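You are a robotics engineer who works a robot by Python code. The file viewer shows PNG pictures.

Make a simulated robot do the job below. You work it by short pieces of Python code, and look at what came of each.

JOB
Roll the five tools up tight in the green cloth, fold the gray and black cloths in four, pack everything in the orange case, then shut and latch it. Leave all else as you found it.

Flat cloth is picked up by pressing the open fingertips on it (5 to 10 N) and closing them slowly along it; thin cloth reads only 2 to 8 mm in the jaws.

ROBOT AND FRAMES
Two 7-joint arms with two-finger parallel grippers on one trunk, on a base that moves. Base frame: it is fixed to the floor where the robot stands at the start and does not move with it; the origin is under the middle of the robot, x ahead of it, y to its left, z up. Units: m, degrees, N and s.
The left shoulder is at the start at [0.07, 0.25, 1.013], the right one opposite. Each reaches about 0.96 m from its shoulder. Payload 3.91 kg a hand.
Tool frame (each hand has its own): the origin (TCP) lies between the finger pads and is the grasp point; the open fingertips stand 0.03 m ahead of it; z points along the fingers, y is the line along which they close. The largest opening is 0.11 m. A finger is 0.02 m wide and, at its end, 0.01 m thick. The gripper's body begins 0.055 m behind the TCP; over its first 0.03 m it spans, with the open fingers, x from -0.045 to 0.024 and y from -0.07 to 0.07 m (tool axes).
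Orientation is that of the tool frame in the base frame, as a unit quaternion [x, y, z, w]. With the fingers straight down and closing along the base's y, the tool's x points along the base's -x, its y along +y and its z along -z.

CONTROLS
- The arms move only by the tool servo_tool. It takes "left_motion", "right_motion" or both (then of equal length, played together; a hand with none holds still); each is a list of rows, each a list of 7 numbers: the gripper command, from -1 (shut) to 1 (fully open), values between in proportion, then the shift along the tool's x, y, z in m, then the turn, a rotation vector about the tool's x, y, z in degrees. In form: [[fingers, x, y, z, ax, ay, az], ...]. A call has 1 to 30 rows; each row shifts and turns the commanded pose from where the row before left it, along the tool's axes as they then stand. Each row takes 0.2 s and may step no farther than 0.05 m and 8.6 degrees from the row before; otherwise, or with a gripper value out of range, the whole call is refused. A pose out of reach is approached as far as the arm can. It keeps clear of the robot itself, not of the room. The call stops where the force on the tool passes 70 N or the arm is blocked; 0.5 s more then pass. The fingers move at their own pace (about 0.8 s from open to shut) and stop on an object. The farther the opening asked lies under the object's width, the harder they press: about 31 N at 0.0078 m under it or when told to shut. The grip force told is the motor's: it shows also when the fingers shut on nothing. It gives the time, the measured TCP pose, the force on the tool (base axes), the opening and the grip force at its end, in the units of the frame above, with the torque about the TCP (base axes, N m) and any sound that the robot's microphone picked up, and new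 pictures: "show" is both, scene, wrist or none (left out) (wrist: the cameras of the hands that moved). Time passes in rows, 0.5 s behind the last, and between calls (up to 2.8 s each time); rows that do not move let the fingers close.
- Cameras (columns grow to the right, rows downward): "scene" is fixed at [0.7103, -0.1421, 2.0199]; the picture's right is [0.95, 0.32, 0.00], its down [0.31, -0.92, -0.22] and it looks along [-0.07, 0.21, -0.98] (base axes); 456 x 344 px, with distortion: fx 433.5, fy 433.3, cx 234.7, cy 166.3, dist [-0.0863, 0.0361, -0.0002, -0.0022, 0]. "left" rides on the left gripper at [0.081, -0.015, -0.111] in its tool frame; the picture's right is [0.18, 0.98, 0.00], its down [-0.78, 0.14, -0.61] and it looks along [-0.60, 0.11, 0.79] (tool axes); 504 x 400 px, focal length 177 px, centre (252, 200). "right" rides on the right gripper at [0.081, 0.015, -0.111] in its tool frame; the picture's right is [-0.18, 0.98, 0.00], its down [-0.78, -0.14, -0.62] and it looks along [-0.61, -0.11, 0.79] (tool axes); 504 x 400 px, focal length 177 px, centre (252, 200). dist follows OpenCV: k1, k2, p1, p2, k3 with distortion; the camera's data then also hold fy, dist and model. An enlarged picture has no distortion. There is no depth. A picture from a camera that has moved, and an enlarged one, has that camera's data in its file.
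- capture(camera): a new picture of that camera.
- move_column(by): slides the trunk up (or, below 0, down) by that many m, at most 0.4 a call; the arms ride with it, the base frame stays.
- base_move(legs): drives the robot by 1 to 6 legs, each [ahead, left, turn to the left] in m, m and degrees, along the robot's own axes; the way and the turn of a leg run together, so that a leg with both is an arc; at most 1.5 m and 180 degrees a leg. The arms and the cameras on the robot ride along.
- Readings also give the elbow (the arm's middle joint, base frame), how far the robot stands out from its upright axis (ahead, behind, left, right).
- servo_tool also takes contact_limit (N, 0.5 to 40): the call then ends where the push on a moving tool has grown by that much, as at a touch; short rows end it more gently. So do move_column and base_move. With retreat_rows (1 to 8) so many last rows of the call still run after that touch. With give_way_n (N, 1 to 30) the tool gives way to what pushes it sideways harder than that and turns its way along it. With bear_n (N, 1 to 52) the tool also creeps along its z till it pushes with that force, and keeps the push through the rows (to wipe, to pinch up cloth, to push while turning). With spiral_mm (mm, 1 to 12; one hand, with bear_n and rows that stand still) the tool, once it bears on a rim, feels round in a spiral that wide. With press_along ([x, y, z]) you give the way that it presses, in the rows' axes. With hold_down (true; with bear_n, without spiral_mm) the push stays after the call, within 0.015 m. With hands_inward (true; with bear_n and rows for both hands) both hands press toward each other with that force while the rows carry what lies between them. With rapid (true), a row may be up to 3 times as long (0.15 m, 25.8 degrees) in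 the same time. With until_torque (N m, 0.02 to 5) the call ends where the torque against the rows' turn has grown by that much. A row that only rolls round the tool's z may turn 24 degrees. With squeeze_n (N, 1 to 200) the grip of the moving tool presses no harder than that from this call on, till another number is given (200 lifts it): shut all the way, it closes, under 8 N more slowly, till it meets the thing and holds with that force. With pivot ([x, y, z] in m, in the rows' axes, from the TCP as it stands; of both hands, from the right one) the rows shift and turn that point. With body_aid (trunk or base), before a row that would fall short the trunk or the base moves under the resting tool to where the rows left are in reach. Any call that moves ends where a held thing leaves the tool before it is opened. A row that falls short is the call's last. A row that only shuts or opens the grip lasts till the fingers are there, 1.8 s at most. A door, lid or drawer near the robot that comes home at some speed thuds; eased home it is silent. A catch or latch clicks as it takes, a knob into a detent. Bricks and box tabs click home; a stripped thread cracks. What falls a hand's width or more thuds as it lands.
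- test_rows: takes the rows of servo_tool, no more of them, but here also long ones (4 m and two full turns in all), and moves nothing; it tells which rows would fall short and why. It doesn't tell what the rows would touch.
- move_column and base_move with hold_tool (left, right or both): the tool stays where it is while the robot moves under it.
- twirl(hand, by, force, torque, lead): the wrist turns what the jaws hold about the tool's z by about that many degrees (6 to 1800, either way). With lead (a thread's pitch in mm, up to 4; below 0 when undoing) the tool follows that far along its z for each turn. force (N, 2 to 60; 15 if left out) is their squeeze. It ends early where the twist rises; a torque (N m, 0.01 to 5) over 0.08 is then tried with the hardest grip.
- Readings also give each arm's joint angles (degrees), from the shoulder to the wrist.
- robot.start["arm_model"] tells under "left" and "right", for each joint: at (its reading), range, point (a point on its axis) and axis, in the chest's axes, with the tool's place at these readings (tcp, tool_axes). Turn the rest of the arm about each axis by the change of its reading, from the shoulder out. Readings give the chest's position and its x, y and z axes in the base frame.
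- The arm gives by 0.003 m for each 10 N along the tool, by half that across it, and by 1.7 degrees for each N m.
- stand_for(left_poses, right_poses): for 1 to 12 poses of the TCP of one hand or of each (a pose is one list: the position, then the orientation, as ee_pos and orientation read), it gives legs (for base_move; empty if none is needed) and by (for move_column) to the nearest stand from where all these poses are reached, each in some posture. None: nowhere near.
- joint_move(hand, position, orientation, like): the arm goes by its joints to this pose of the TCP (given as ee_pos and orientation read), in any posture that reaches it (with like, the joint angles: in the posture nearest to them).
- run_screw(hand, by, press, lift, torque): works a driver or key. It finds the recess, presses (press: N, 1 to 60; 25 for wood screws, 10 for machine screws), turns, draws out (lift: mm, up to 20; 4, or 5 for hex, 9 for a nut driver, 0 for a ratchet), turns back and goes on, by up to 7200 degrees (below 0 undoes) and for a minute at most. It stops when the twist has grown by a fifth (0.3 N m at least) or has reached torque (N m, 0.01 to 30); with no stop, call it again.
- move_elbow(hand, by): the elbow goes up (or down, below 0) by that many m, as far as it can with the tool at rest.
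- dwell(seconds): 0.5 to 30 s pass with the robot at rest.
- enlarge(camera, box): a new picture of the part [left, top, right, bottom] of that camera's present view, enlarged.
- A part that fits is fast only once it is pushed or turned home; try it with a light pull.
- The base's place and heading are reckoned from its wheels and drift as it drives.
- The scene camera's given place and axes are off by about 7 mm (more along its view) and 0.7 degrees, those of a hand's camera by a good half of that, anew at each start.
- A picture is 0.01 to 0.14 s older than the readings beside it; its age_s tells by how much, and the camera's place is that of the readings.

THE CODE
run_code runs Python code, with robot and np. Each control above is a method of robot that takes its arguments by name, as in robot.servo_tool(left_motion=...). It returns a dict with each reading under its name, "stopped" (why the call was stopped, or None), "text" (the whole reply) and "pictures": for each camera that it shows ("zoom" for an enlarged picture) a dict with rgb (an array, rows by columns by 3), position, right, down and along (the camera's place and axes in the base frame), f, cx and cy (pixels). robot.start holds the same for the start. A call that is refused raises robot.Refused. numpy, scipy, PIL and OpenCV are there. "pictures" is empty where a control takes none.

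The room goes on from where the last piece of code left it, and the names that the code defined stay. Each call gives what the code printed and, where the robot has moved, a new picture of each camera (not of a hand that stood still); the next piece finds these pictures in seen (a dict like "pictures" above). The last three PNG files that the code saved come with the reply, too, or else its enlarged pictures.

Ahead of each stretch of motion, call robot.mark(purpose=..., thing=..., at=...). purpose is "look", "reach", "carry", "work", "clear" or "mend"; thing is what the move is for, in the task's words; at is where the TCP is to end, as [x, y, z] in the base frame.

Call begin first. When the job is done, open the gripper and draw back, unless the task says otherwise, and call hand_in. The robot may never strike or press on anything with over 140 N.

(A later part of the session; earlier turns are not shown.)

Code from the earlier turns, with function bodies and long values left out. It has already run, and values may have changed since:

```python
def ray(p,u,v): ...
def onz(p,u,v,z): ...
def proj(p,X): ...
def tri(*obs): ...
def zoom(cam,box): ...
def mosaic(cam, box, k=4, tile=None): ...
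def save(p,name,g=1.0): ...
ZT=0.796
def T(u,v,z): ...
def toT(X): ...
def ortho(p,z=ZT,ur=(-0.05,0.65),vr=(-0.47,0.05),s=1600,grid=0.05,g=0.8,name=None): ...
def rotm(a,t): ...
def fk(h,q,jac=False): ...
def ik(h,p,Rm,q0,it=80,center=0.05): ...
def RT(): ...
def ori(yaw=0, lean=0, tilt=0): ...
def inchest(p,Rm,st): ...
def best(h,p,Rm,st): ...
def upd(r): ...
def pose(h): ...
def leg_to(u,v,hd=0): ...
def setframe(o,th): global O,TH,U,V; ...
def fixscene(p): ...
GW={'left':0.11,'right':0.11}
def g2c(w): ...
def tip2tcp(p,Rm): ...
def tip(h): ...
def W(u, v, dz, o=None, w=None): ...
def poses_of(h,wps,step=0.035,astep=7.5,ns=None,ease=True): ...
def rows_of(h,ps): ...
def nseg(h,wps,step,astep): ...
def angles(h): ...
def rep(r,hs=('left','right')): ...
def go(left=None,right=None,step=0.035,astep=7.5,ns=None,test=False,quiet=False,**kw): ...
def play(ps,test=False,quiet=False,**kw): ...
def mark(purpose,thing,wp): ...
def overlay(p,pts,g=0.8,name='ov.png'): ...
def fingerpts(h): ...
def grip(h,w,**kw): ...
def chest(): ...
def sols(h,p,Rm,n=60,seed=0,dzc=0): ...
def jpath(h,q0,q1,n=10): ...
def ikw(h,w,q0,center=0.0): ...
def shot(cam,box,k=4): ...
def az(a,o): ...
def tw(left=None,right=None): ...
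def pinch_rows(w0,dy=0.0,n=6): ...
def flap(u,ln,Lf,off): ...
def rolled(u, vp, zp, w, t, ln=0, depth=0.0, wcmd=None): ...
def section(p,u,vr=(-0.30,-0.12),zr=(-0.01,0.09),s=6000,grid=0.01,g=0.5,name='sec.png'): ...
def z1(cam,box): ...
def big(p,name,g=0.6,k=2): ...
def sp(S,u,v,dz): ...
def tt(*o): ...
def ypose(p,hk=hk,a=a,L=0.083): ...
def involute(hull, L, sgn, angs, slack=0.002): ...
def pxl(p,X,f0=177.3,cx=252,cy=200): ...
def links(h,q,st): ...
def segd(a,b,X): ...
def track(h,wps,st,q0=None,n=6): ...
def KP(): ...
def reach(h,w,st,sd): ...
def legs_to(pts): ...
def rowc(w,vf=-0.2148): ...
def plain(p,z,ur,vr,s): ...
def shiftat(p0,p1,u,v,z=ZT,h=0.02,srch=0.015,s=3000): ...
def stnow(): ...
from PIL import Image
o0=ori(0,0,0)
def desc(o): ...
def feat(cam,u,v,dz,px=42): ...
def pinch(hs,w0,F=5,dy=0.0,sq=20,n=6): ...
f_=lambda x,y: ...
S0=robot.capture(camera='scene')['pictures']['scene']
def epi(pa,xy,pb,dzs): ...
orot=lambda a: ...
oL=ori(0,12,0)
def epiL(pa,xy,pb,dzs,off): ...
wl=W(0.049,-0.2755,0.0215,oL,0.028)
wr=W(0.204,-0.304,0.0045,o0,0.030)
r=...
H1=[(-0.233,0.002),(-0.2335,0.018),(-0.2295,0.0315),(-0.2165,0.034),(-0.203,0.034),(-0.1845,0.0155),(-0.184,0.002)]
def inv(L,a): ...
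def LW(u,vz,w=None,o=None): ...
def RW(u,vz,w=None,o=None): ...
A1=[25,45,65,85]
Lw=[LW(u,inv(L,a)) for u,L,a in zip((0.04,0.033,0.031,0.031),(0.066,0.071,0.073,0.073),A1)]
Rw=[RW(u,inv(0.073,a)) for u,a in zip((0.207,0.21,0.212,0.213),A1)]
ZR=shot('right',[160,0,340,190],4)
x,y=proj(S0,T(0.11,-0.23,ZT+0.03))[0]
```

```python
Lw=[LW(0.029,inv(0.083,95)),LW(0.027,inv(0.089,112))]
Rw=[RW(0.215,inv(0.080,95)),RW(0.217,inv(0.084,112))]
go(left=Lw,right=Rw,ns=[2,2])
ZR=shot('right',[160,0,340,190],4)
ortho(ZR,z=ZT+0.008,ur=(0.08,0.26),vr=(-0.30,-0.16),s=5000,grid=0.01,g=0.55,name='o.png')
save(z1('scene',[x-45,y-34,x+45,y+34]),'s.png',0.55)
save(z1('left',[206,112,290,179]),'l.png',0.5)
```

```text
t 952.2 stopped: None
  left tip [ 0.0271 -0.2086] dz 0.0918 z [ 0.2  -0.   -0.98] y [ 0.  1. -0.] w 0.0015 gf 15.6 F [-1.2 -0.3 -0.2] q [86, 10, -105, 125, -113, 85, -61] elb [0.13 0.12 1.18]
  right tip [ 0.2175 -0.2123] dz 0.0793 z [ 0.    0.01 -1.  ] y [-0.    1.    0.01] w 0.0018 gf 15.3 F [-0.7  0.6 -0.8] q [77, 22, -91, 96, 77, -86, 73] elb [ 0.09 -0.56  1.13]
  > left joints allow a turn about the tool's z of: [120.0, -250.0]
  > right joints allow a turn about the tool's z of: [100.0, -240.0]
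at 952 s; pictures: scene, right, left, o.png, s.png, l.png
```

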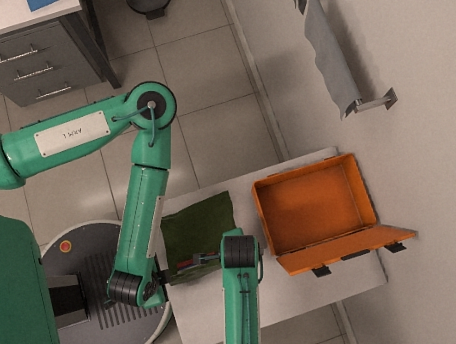

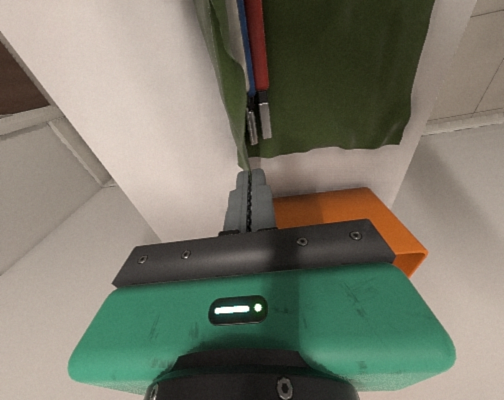

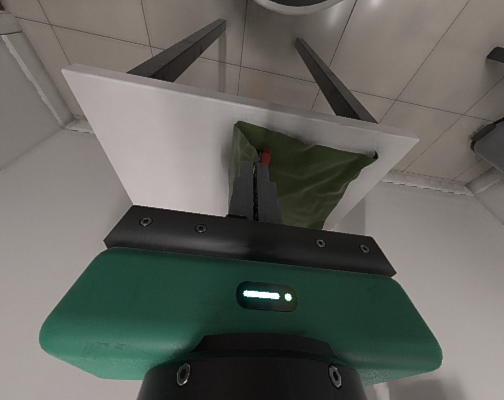

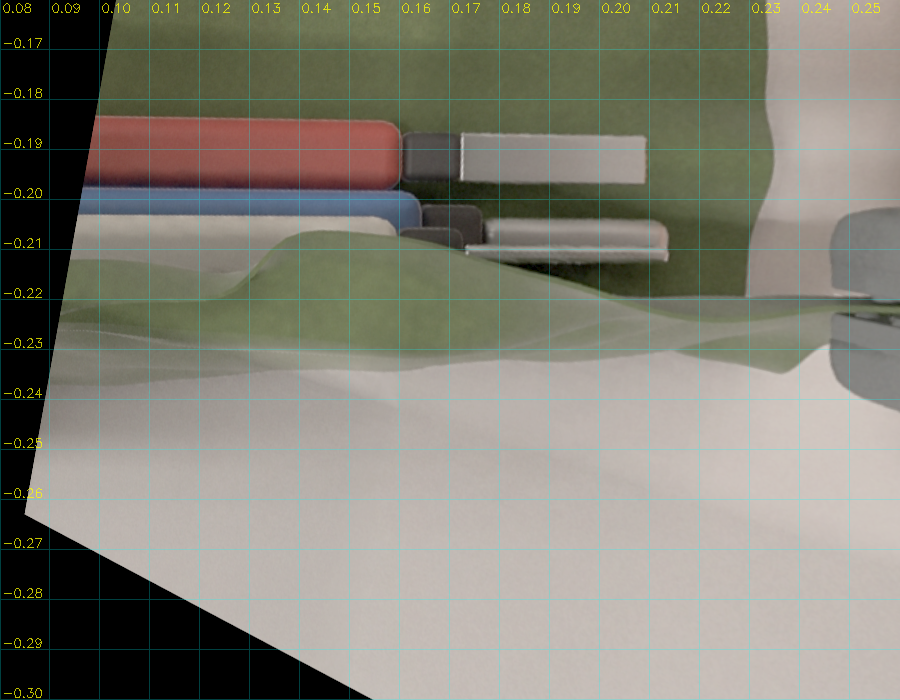

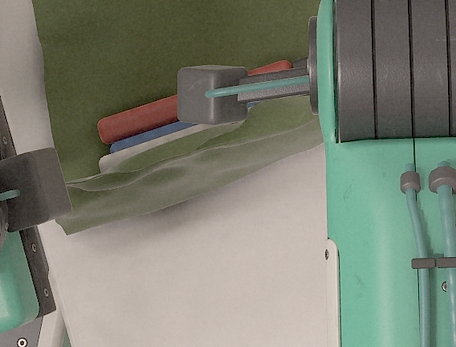

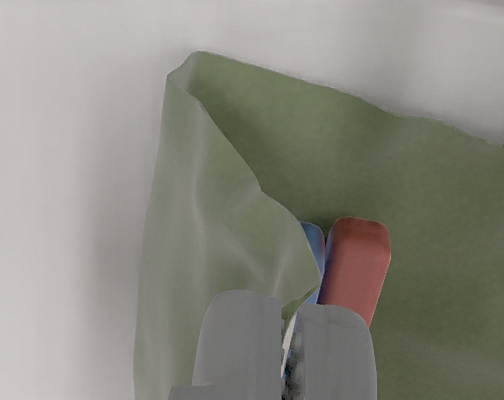

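```python
A2=[132,152,172,192,212]
Lw=[LW(0.027,inv(0.090,a)) for a in A2]
Rw=[RW(u,inv(L,a)) for u,L,a in zip((0.219,0.221,0.222,0.222,0.222),(0.081,0.080,0.080,0.080,0.080),A2)]
go(left=Lw,right=Rw,ns=[1,1,1,1,2])
save(z1('right',[160,0,370,200]),'r.png',0.55)
save(z1('scene',[x-45,y-40,x+45,y+28]),'s.png',0.55)
save(z1('left',[180,100,310,203]),'l.png',0.5)
```

```text
t 953.7 stopped: None
  left tip [ 0.0272 -0.1758] dz 0.0257 z [ 0.21  0.   -0.98] y [-0.01  1.    0.  ] w 0.0015 gf 16.6 F [-1.1 -0.3  0. ] q [81, 13, -113, 124, -123, 81, -60] elb [0.12 0.15 1.14]
  right tip [ 0.2214 -0.1859] dz 0.0223 z [-0. -0. -1.] y [-0.  1. -0.] w 0.0018 gf 15.1 F [-0.7  0.5 -0.2] q [73, 18, -94, 90, 74, -82, 73] elb [ 0.09 -0.53  1.1 ]
  > left joints allow a turn about the tool's z of: [140.0, -270.0]
  > right joints allow a turn about the tool's z of: [100.0, -240.0]
at 954 s; pictures: scene, right, left, r.png, s.png, l.png
```

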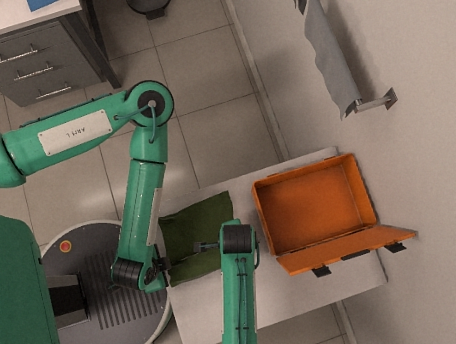

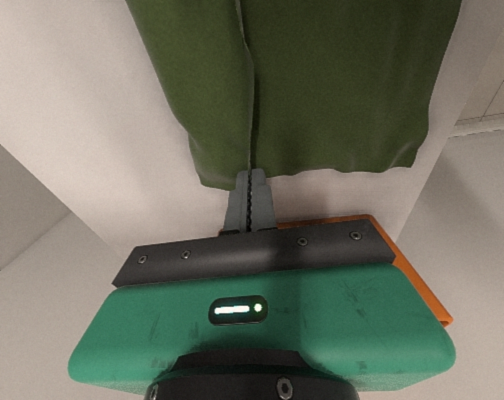

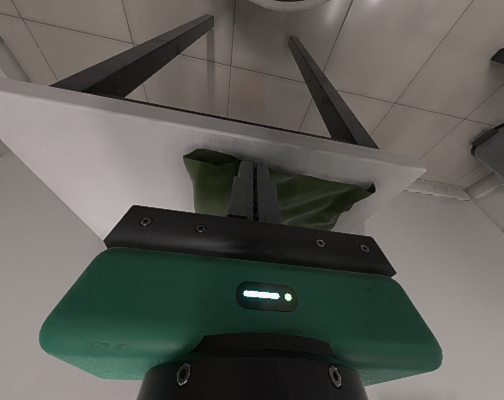

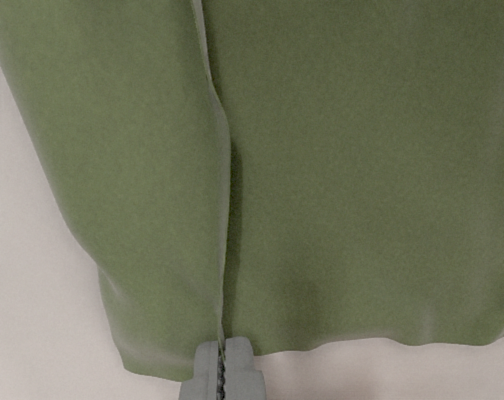

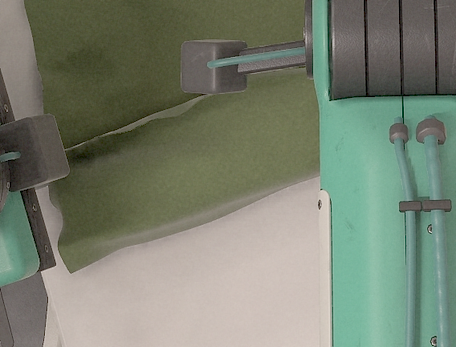

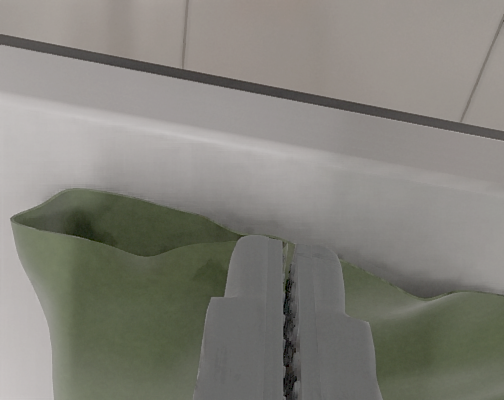

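```python
SS=shot('scene',[150,190,270,310],6); ortho(SS,z=ZT+0.012,ur=(-0.01,0.27),vr=(-0.29,-0.01),s=3200,grid=0.02,g=0.6,name='o.png');
```

```text
at 954 s; pictures: o.png
```

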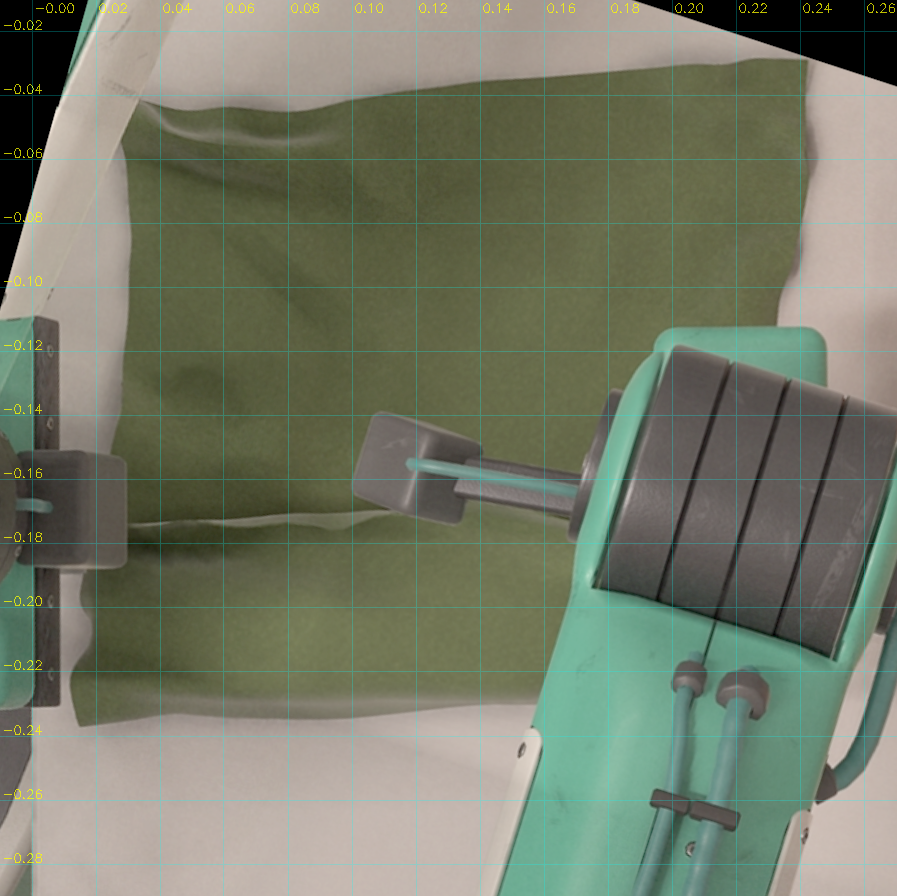

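```python
go(left=[W(0.027,-0.172,0.019,oL)],right=[W(0.222,-0.184,0.017,o0)],ns=[2],quiet=True)
Lw=[W(0.027,-0.169,0.020,oL,0.014),W(0.028,-0.161,0.04,oL,0.016),W(0.033,-0.12,0.062,oL,0.028),W(0.04,-0.052,0.062,oL,0.032)]
Rw=[W(0.222,-0.181,0.018,o0,0.014),W(0.222,-0.173,0.038,o0,0.016),W(0.225,-0.12,0.055,o0,0.028),W(0.229,-0.045,0.052,o0,0.032)]
r=tw(Lw,Rw)
if 'every row' in r['text']:
    mark('reach','green cloth',Rw[-1])
    go(left=Lw,right=Rw,ns=[3,2,2,4])
    ZR=shot('right',[20,0,340,230],3); save(ZR,'r.png',0.6)
    ZL=shot('left',[60,70,320,230],4); save(ZL,'l.png',0.6)
    SS=shot('scene',[150,180,270,310],6); ortho(SS,z=ZT+0.012,ur=(-0.01,0.27),vr=(-0.29,-0.01),s=3200,grid=0.02,g=0.6,name='o.png')
```

```text
every row is in reach
t 957.9 stopped: None
  left tip [ 0.0405 -0.0519] dz 0.0624 z [ 0.2   0.   -0.98] y [-0.  1.  0.] w 0.0315 gf 0.0 F [-1.5 -0.3 -0.1] q [87, 35, -116, 137, -123, 77, -70] elb [0.07 0.29 1.19]
  right tip [ 0.2284 -0.0448] dz 0.0517 z [ 0.   -0.01 -1.  ] y [-0.    1.   -0.01] w 0.0318 gf 0.0 F [-0.4  0.4  0.1] q [75, -2, -92, 74, 76, -85, 75] elb [ 0.11 -0.39  1.11]
  > left joints allow a turn about the tool's z of: [120.0, -270.0]
  > right joints allow a turn about the tool's z of: [100.0, -240.0]
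at 958 s; pictures: scene, right, left, r.png, l.png, o.png
```

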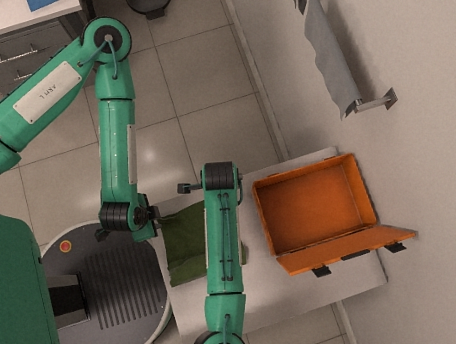

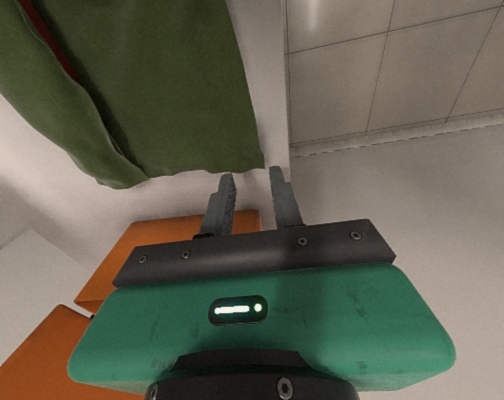

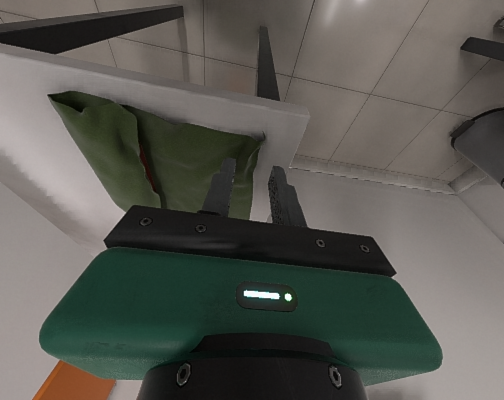

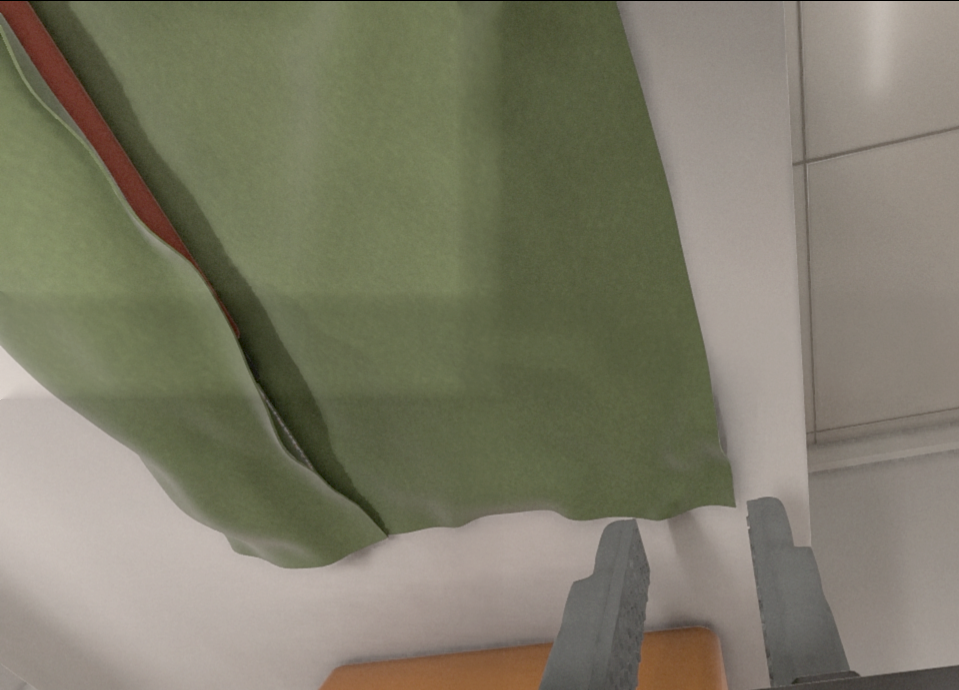

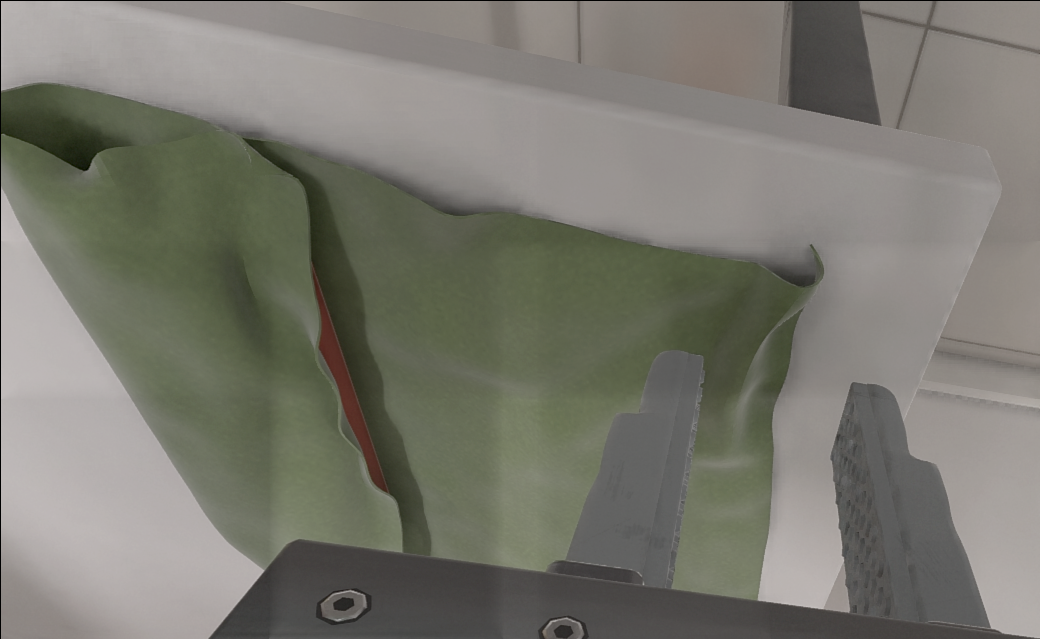

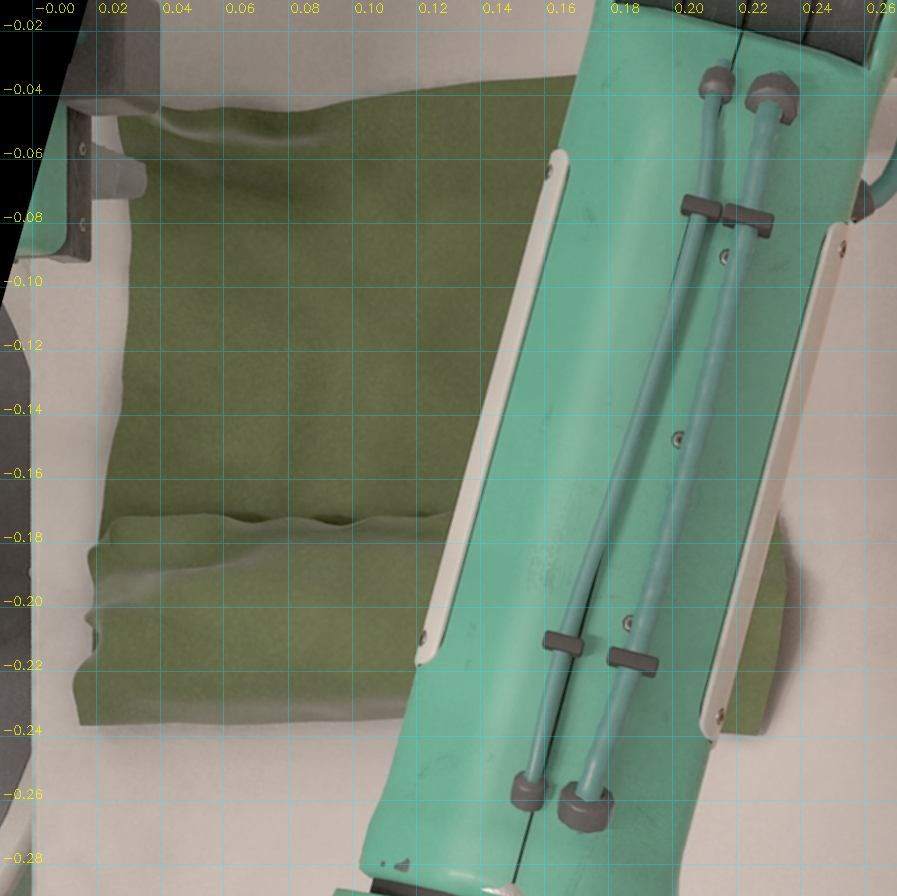

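```python
a=ortho(ZL,z=ZT+0.008+0.012,ur=(0.0,0.12),vr=(-0.12,0.0),s=5000,grid=0.01,g=0.6)
b=ortho(ZR,z=ZT+0.004,ur=(0.15,0.27),vr=(-0.12,0.0),s=5000,grid=0.01,g=0.6)
Image.fromarray(np.hstack([a,b])).save('o.png')
```

```text
at 958 s; pictures: o.png
```

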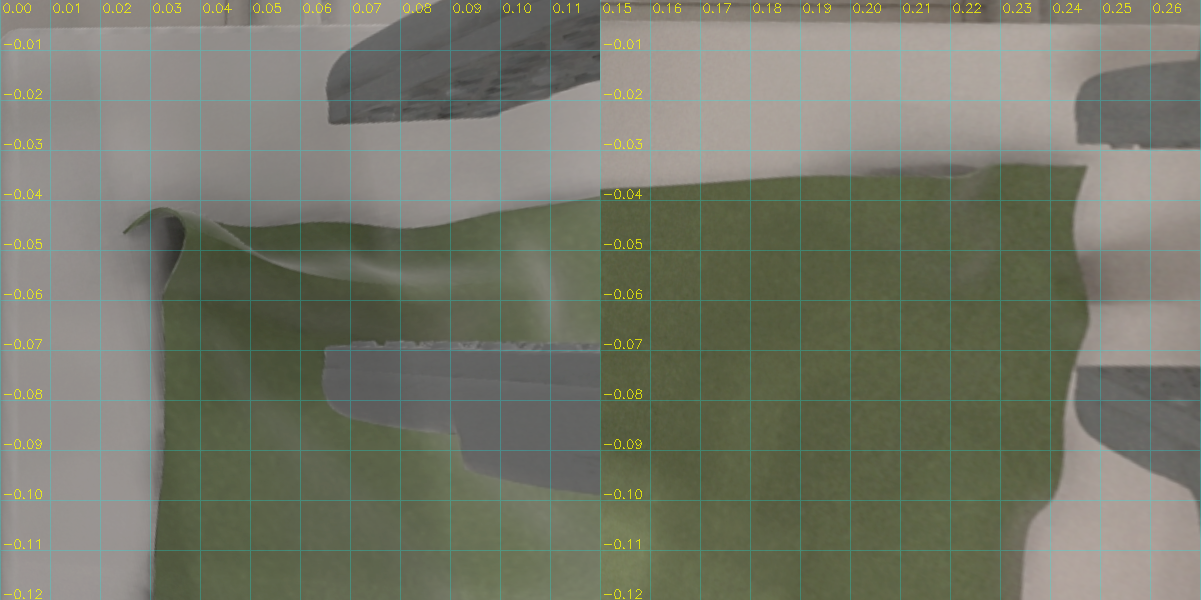

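```python
wl=W(0.044,-0.049,0.0135,oL,0.032); wr=W(0.230,-0.052,0.0065,o0,0.028)
mark('reach','green cloth',wr)
go(left=[W(0.043,-0.049,0.04,oL,0.032),wl],right=[W(0.23,-0.052,0.028,o0,0.028),wr],ns=[2,3],quiet=True)
r=upd(robot.servo_tool(left_motion=[[g2c(w),0,0,0,0,0,0] for w in (0.02,0.008,0,0)],squeeze_n=15)); GW['left']=0.0; rep(r,['left'])
pinch('right',0.028,F=5,sq=15)
save(z1('left',[200,110,330,213]),'l.png',0.55); save(z1('right',[190,100,340,220]),'r.png',0.55)
```

```text
t 961.8 stopped: None
  left tip [ 0.0441 -0.0493] dz 0.0138 z [ 0.21  0.   -0.98] y [-0.  1.  0.] w 0.0021 gf 13.9 F [-1.2 -0.5  1.8] q [83, 34, -120, 133, -131, 75, -70] elb [0.07 0.29 1.16]
  > left joints allow a turn about the tool's z of: [120.0, -300.0]
t 962.9 stopped: None
  right tip [ 0.2306 -0.0527] dz 0.0011 z [-0.  0. -1.] y [0. 1. 0.] w 0.0279 gf 0.1 F [-0.1  0.1  7.2] q [71, -1, -93, 71, 73, -81, 73] elb [ 0.1  -0.4   1.08]
  > right joints allow a turn about the tool's z of: [120.0, -240.0]
t 966.7 stopped: None
  right tip [ 0.2308 -0.0526] dz 0.0011 z [-0. -0. -1.] y [ 0.  1. -0.] w 0.0021 gf 15.6 F [-0.9  0.1  4.9] q [71, -1, -93, 71, 73, -81, 73] elb [ 0.1  -0.4   1.08]
  > right joints allow a turn about the tool's z of: [120.0, -240.0]
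at 967 s; pictures: scene, right, left, l.png, r.png
```

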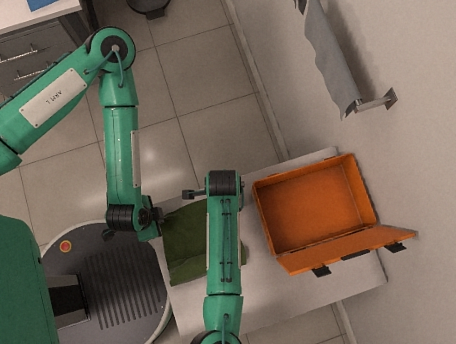

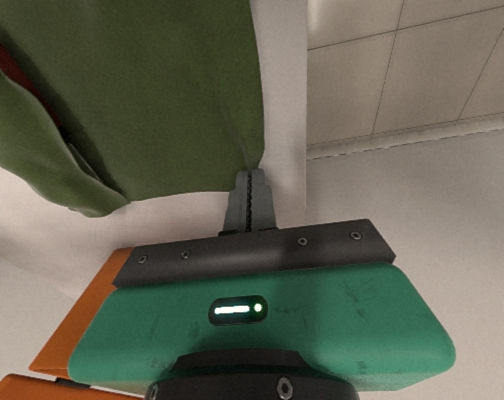

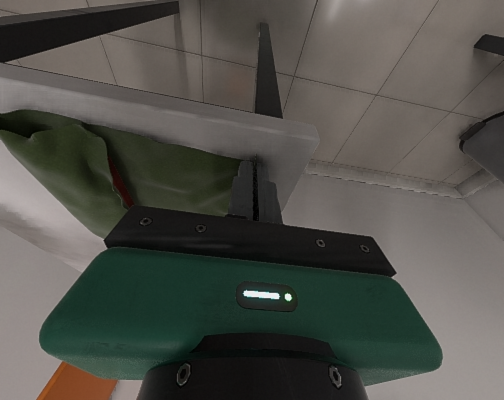

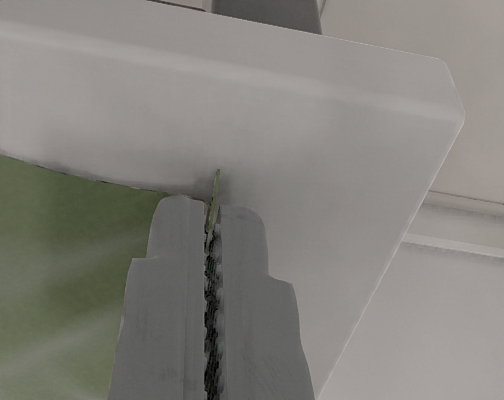

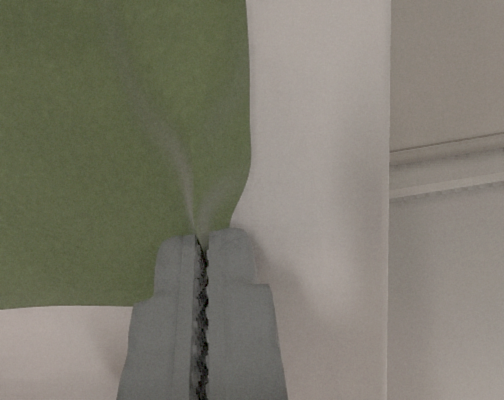

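```python
H2=[(-0.183,0.002),(-0.182,0.018),(-0.203,0.0365),(-0.2165,0.0365),(-0.231,0.034),(-0.2365,0.018),(-0.2375,0.002)]
def inv2(L,a): return involute(H2,L,-1,[a])[0]
def LW2(u,vz,w=None): return W(u,vz[0]+0.001,vz[1]+0.008,oL,w)
def RW2(u,vz,w=None): return W(u,vz[0]-0.002,vz[1],o0,w)
A1=[14,32,50,70,90]
Lw=[LW2(u,inv2(0.133,a)) for u,a in zip((0.043,0.041,0.038,0.036,0.034),A1)]
Rw=[RW2(u,inv2(0.131,a)) for u,a in zip((0.230,0.228,0.226,0.224,0.222),A1)]
r=tw(Lw,Rw)
if 'every row' in r['text']:
    mark('work','green cloth',Rw[-1])
    go(left=Lw,right=Rw,ns=[2,2,2,2,2])
    save(z1('left',[180,50,340,178]),'l.png',0.55); save(z1('right',[130,0,370,200]),'r.png',0.55)
    x,y=proj(S0,T(0.12,-0.19,ZT+0.05))[0]
    save(z1('scene',[x-50,y-38,x+50,y+38]),'s.png',0.55)
```

```text
every row is in reach
t 969.3 stopped: None
  left tip [ 0.0341 -0.1809] dz 0.1409 z [ 0.2  -0.01 -0.98] y [ 0.    1.   -0.01] w 0.0021 gf 13.9 F [-1.4 -0.4 -0.1] q [93, 14, -103, 129, -107, 84, -62] elb [0.13 0.15 1.23]
  right tip [ 0.2227 -0.1852] dz 0.1285 z [-0.    0.01 -1.  ] y [-0.    1.    0.01] w 0.0021 gf 15.8 F [-0.2  0.8 -0.2] q [79, 19, -86, 95, 80, -91, 74] elb [ 0.1  -0.54  1.14]
  > left joints allow a turn about the tool's z of: [110.0, -250.0]
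  > right joints allow a turn about the tool's z of: [100.0, -240.0]
at 969 s; pictures: scene, right, left, l.png, r.png, s.png
```

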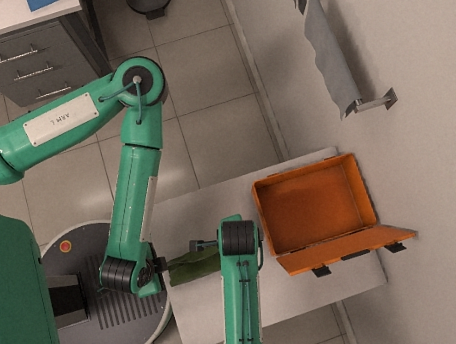

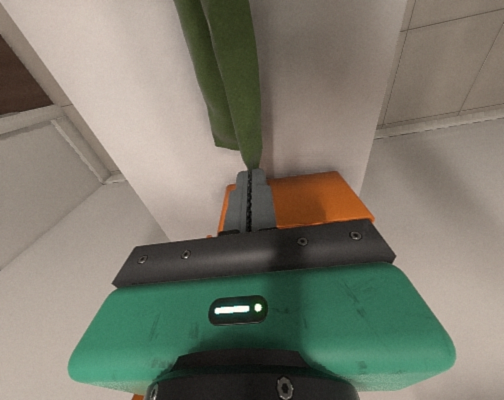

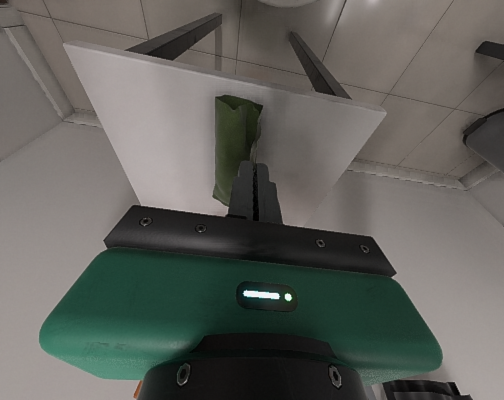

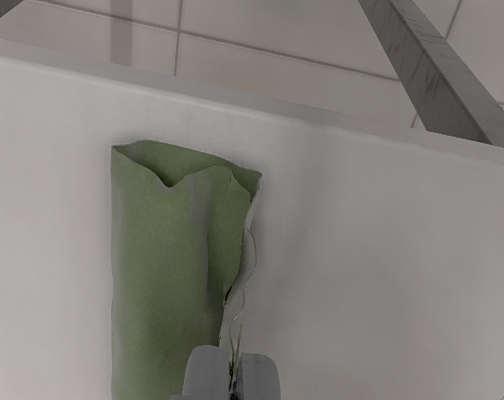

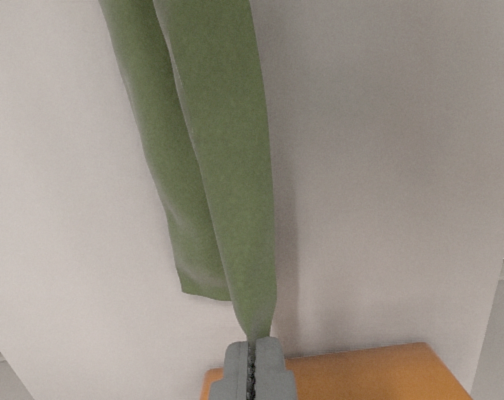

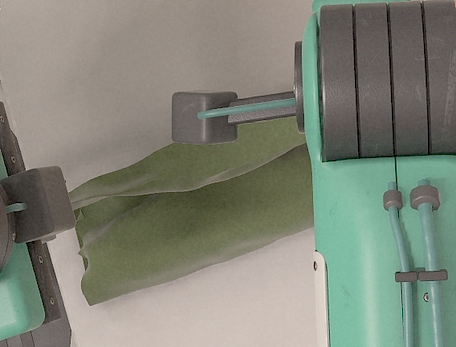

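```python
ZR=shot('right',[150,0,320,190],4)
a=ortho(ZR,z=ZT+0.008,ur=(0.08,0.26),vr=(-0.27,-0.13),s=4000,grid=0.01,g=0.55)
ZL=shot('left',[200,80,290,210],6)
b=ortho(ZL,z=ZT+0.016,ur=(0.0,0.18),vr=(-0.27,-0.13),s=4000,grid=0.01,g=0.55)
Image.fromarray(np.hstack([b,a])).save('o.png')
```

```text
at 969 s; pictures: o.png
```

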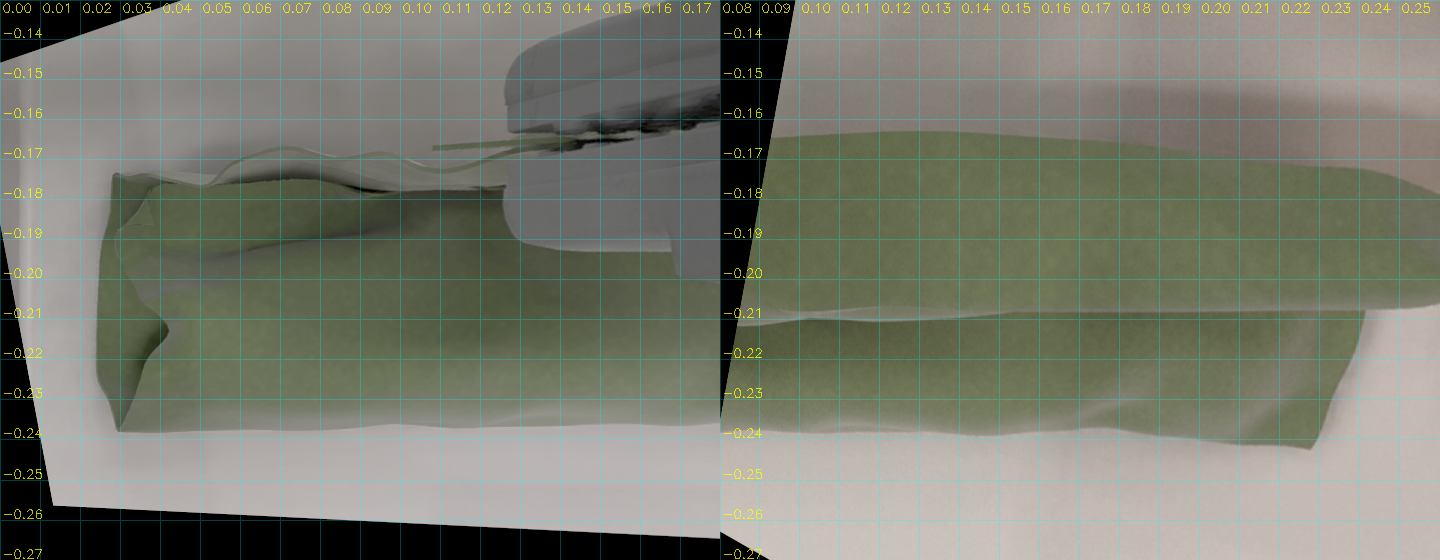

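```python
A2=[108,126,144,162,180]
Lw=[LW2(u,inv2(L,a)) for u,L,a in zip((0.033,0.032,0.031,0.031,0.031),(0.137,0.140,0.141,0.142,0.142),A2)]
Rw=[RW2(u,inv2(L,a)) for u,L,a in zip((0.222,0.222,0.222,0.222,0.222),(0.135,0.137,0.138,0.139,0.139),A2)]
r=tw(Lw,Rw)
if 'every row' in r['text']:
    mark('work','green cloth',Rw[-1])
    go(left=Lw,right=Rw,ns=[2,2,2,2,2])
    save(z1('left',[200,70,380,214]),'l.png',0.55); save(z1('right',[180,0,430,200]),'r.png',0.55)
    SS=shot('scene',[150,200,270,330],6); ortho(SS,z=ZT+0.012,ur=(-0.01,0.27),vr=(-0.33,-0.12),s=3200,grid=0.02,g=0.6,name='o.png')
```

```text
every row is in reach
t 972.5 stopped: None
  left tip [ 0.0312 -0.2978] dz 0.0442 z [ 0.21  0.01 -0.98] y [0.   1.   0.01] w 0.0021 gf 13.7 F [-1.2 -0.3  0. ] q [83, -4, -109, 109, -114, 81, -60] elb [0.13 0.03 1.16]
  right tip [ 0.2221 -0.2982] dz 0.0366 z [ 0. -0. -1.] y [-0.  1. -0.] w 0.0021 gf 16.1 F [-0.9  0.6  0. ] q [73, 33, -91, 99, 74, -82, 66] elb [ 0.05 -0.62  1.11]
  > left joints allow a turn about the tool's z of: [120.0, -260.0]
  > right joints allow a turn about the tool's z of: [110.0, -240.0]
at 972 s; pictures: scene, right, left, l.png, r.png, o.png
```

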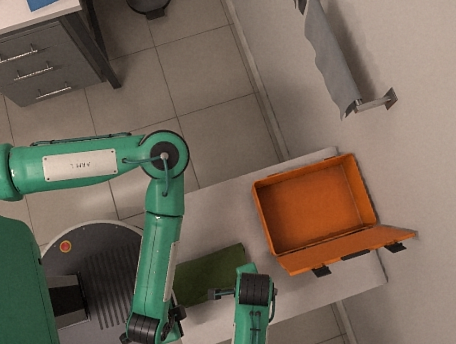

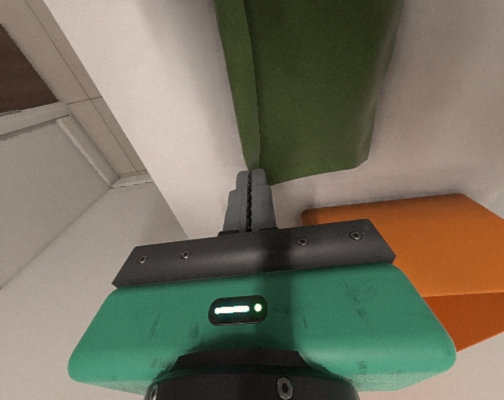

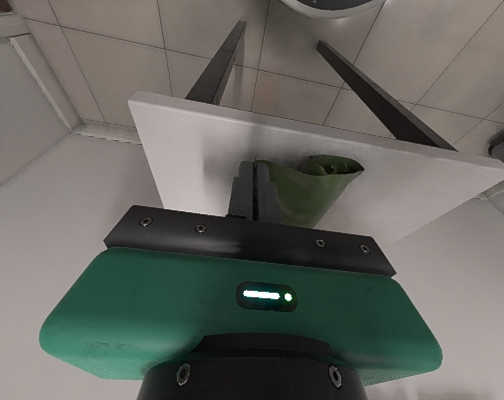

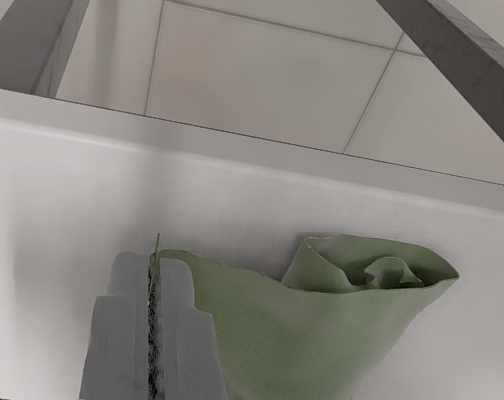

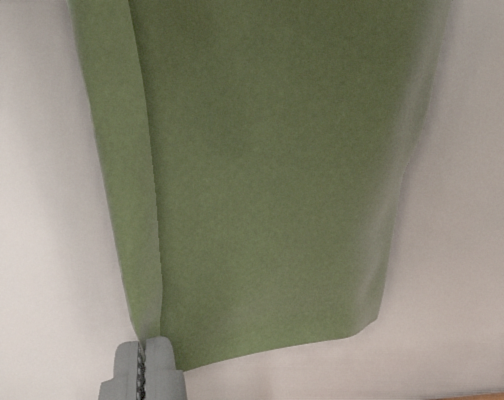

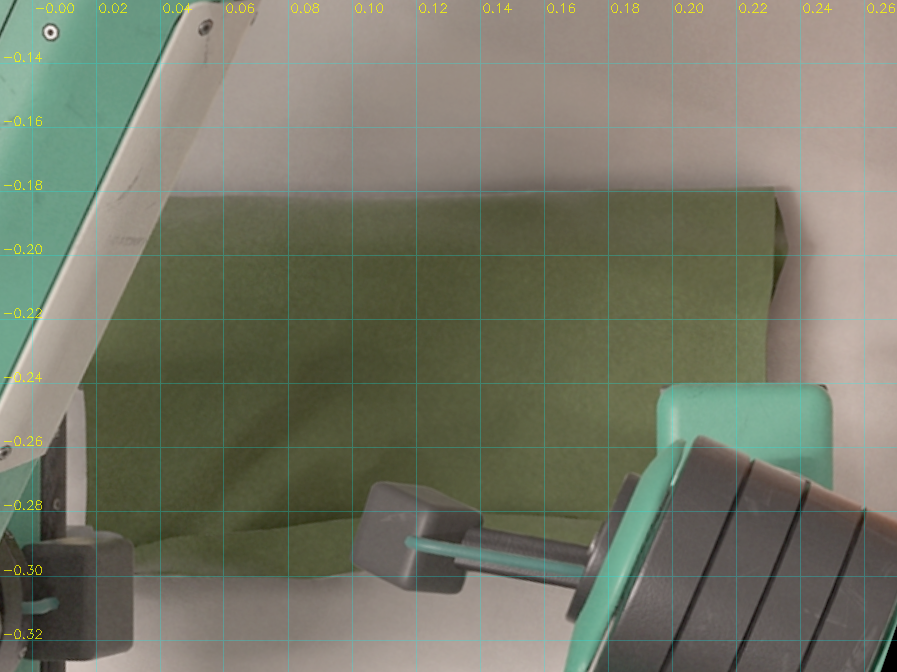

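```python
Lw=[LW2(0.031,inv2(0.142,192)),LW2(0.031,inv2(0.142,204))]
Rw=[RW2(0.222,inv2(0.139,192)),RW2(0.222,inv2(0.139,204))]
print([toT(w[0]).round(3) for w in Lw+Rw])
go(left=Lw,right=Rw,ns=[2,2],quiet=True)
tl=tip('left'); tr=tip('right'); print(tl,tr)
Lw=[W(0.031,tl[1]-0.004,tl[2]-ZT,oL,0.014),W(0.031,tl[1]-0.018,tl[2]-ZT+0.004,oL,0.018),W(0.03,-0.315,0.06,oL,0.022),W(0.02,-0.24,0.11,oL,0.03),W(0.0,-0.08,0.12,oL,0.03)]
Rw=[W(0.222,tr[1]-0.004,tr[2]-ZT,o0,0.014),W(0.222,tr[1]-0.018,tr[2]-ZT+0.004,o0,0.018),W(0.22,-0.315,0.05,o0,0.03),W(0.205,-0.29,0.085,o0,0.05),W(0.12,-0.215,0.10,o0,0.08)]
r=tw(Lw,Rw)
if 'every row' in r['text']:
    mark('clear','green cloth',Lw[-1])
    go(left=Lw,right=Rw,ns=[3,2,2,3,5])
    save(shot('right',[130,20,380,230],3),'r.png',0.55)
    save(shot('left',[40,60,290,230],3),'l.png',0.55)
    SS=shot('scene',[150,200,270,330],6); ortho(SS,z=ZT+0.012,ur=(-0.01,0.27),vr=(-0.33,-0.12),s=3200,grid=0.02,g=0.6,name='o.png')
```

```text
[array([ 0.025, -0.296,  0.853]), array([ 0.025, -0.292,  0.84 ]), array([ 0.222, -0.296,  0.846]), array([ 0.222, -0.292,  0.834])]
[ 0.0307 -0.2911  0.8106] [ 0.2222 -0.2918  0.8041]
every row is in reach
t 977.3 stopped: None
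  left tip [ 0.0001 -0.0796] dz 0.1199 z [ 0.21  0.   -0.98] y [-0.  1.  0.] w 0.0306 gf 0.0 F [-1.2 -0.4 -0.5] q [93, 28, -110, 143, -115, 83, -61] elb [0.1  0.25 1.22]
  right tip [ 0.1194 -0.2147] dz 0.0989 z [-0. -0. -1.] y [ 0.  1. -0.] w 0.0798 gf 0.0 F [-0.2  0.6 -0.2] q [76, 26, -90, 114, 76, -90, 87] elb [ 0.08 -0.58  1.12]
  > left joints allow a turn about the tool's z of: [140.0, -250.0]
  > right joints allow a turn about the tool's z of: [90.0, -260.0]
at 977 s; pictures: scene, right, left, r.png, l.png, o.png
```

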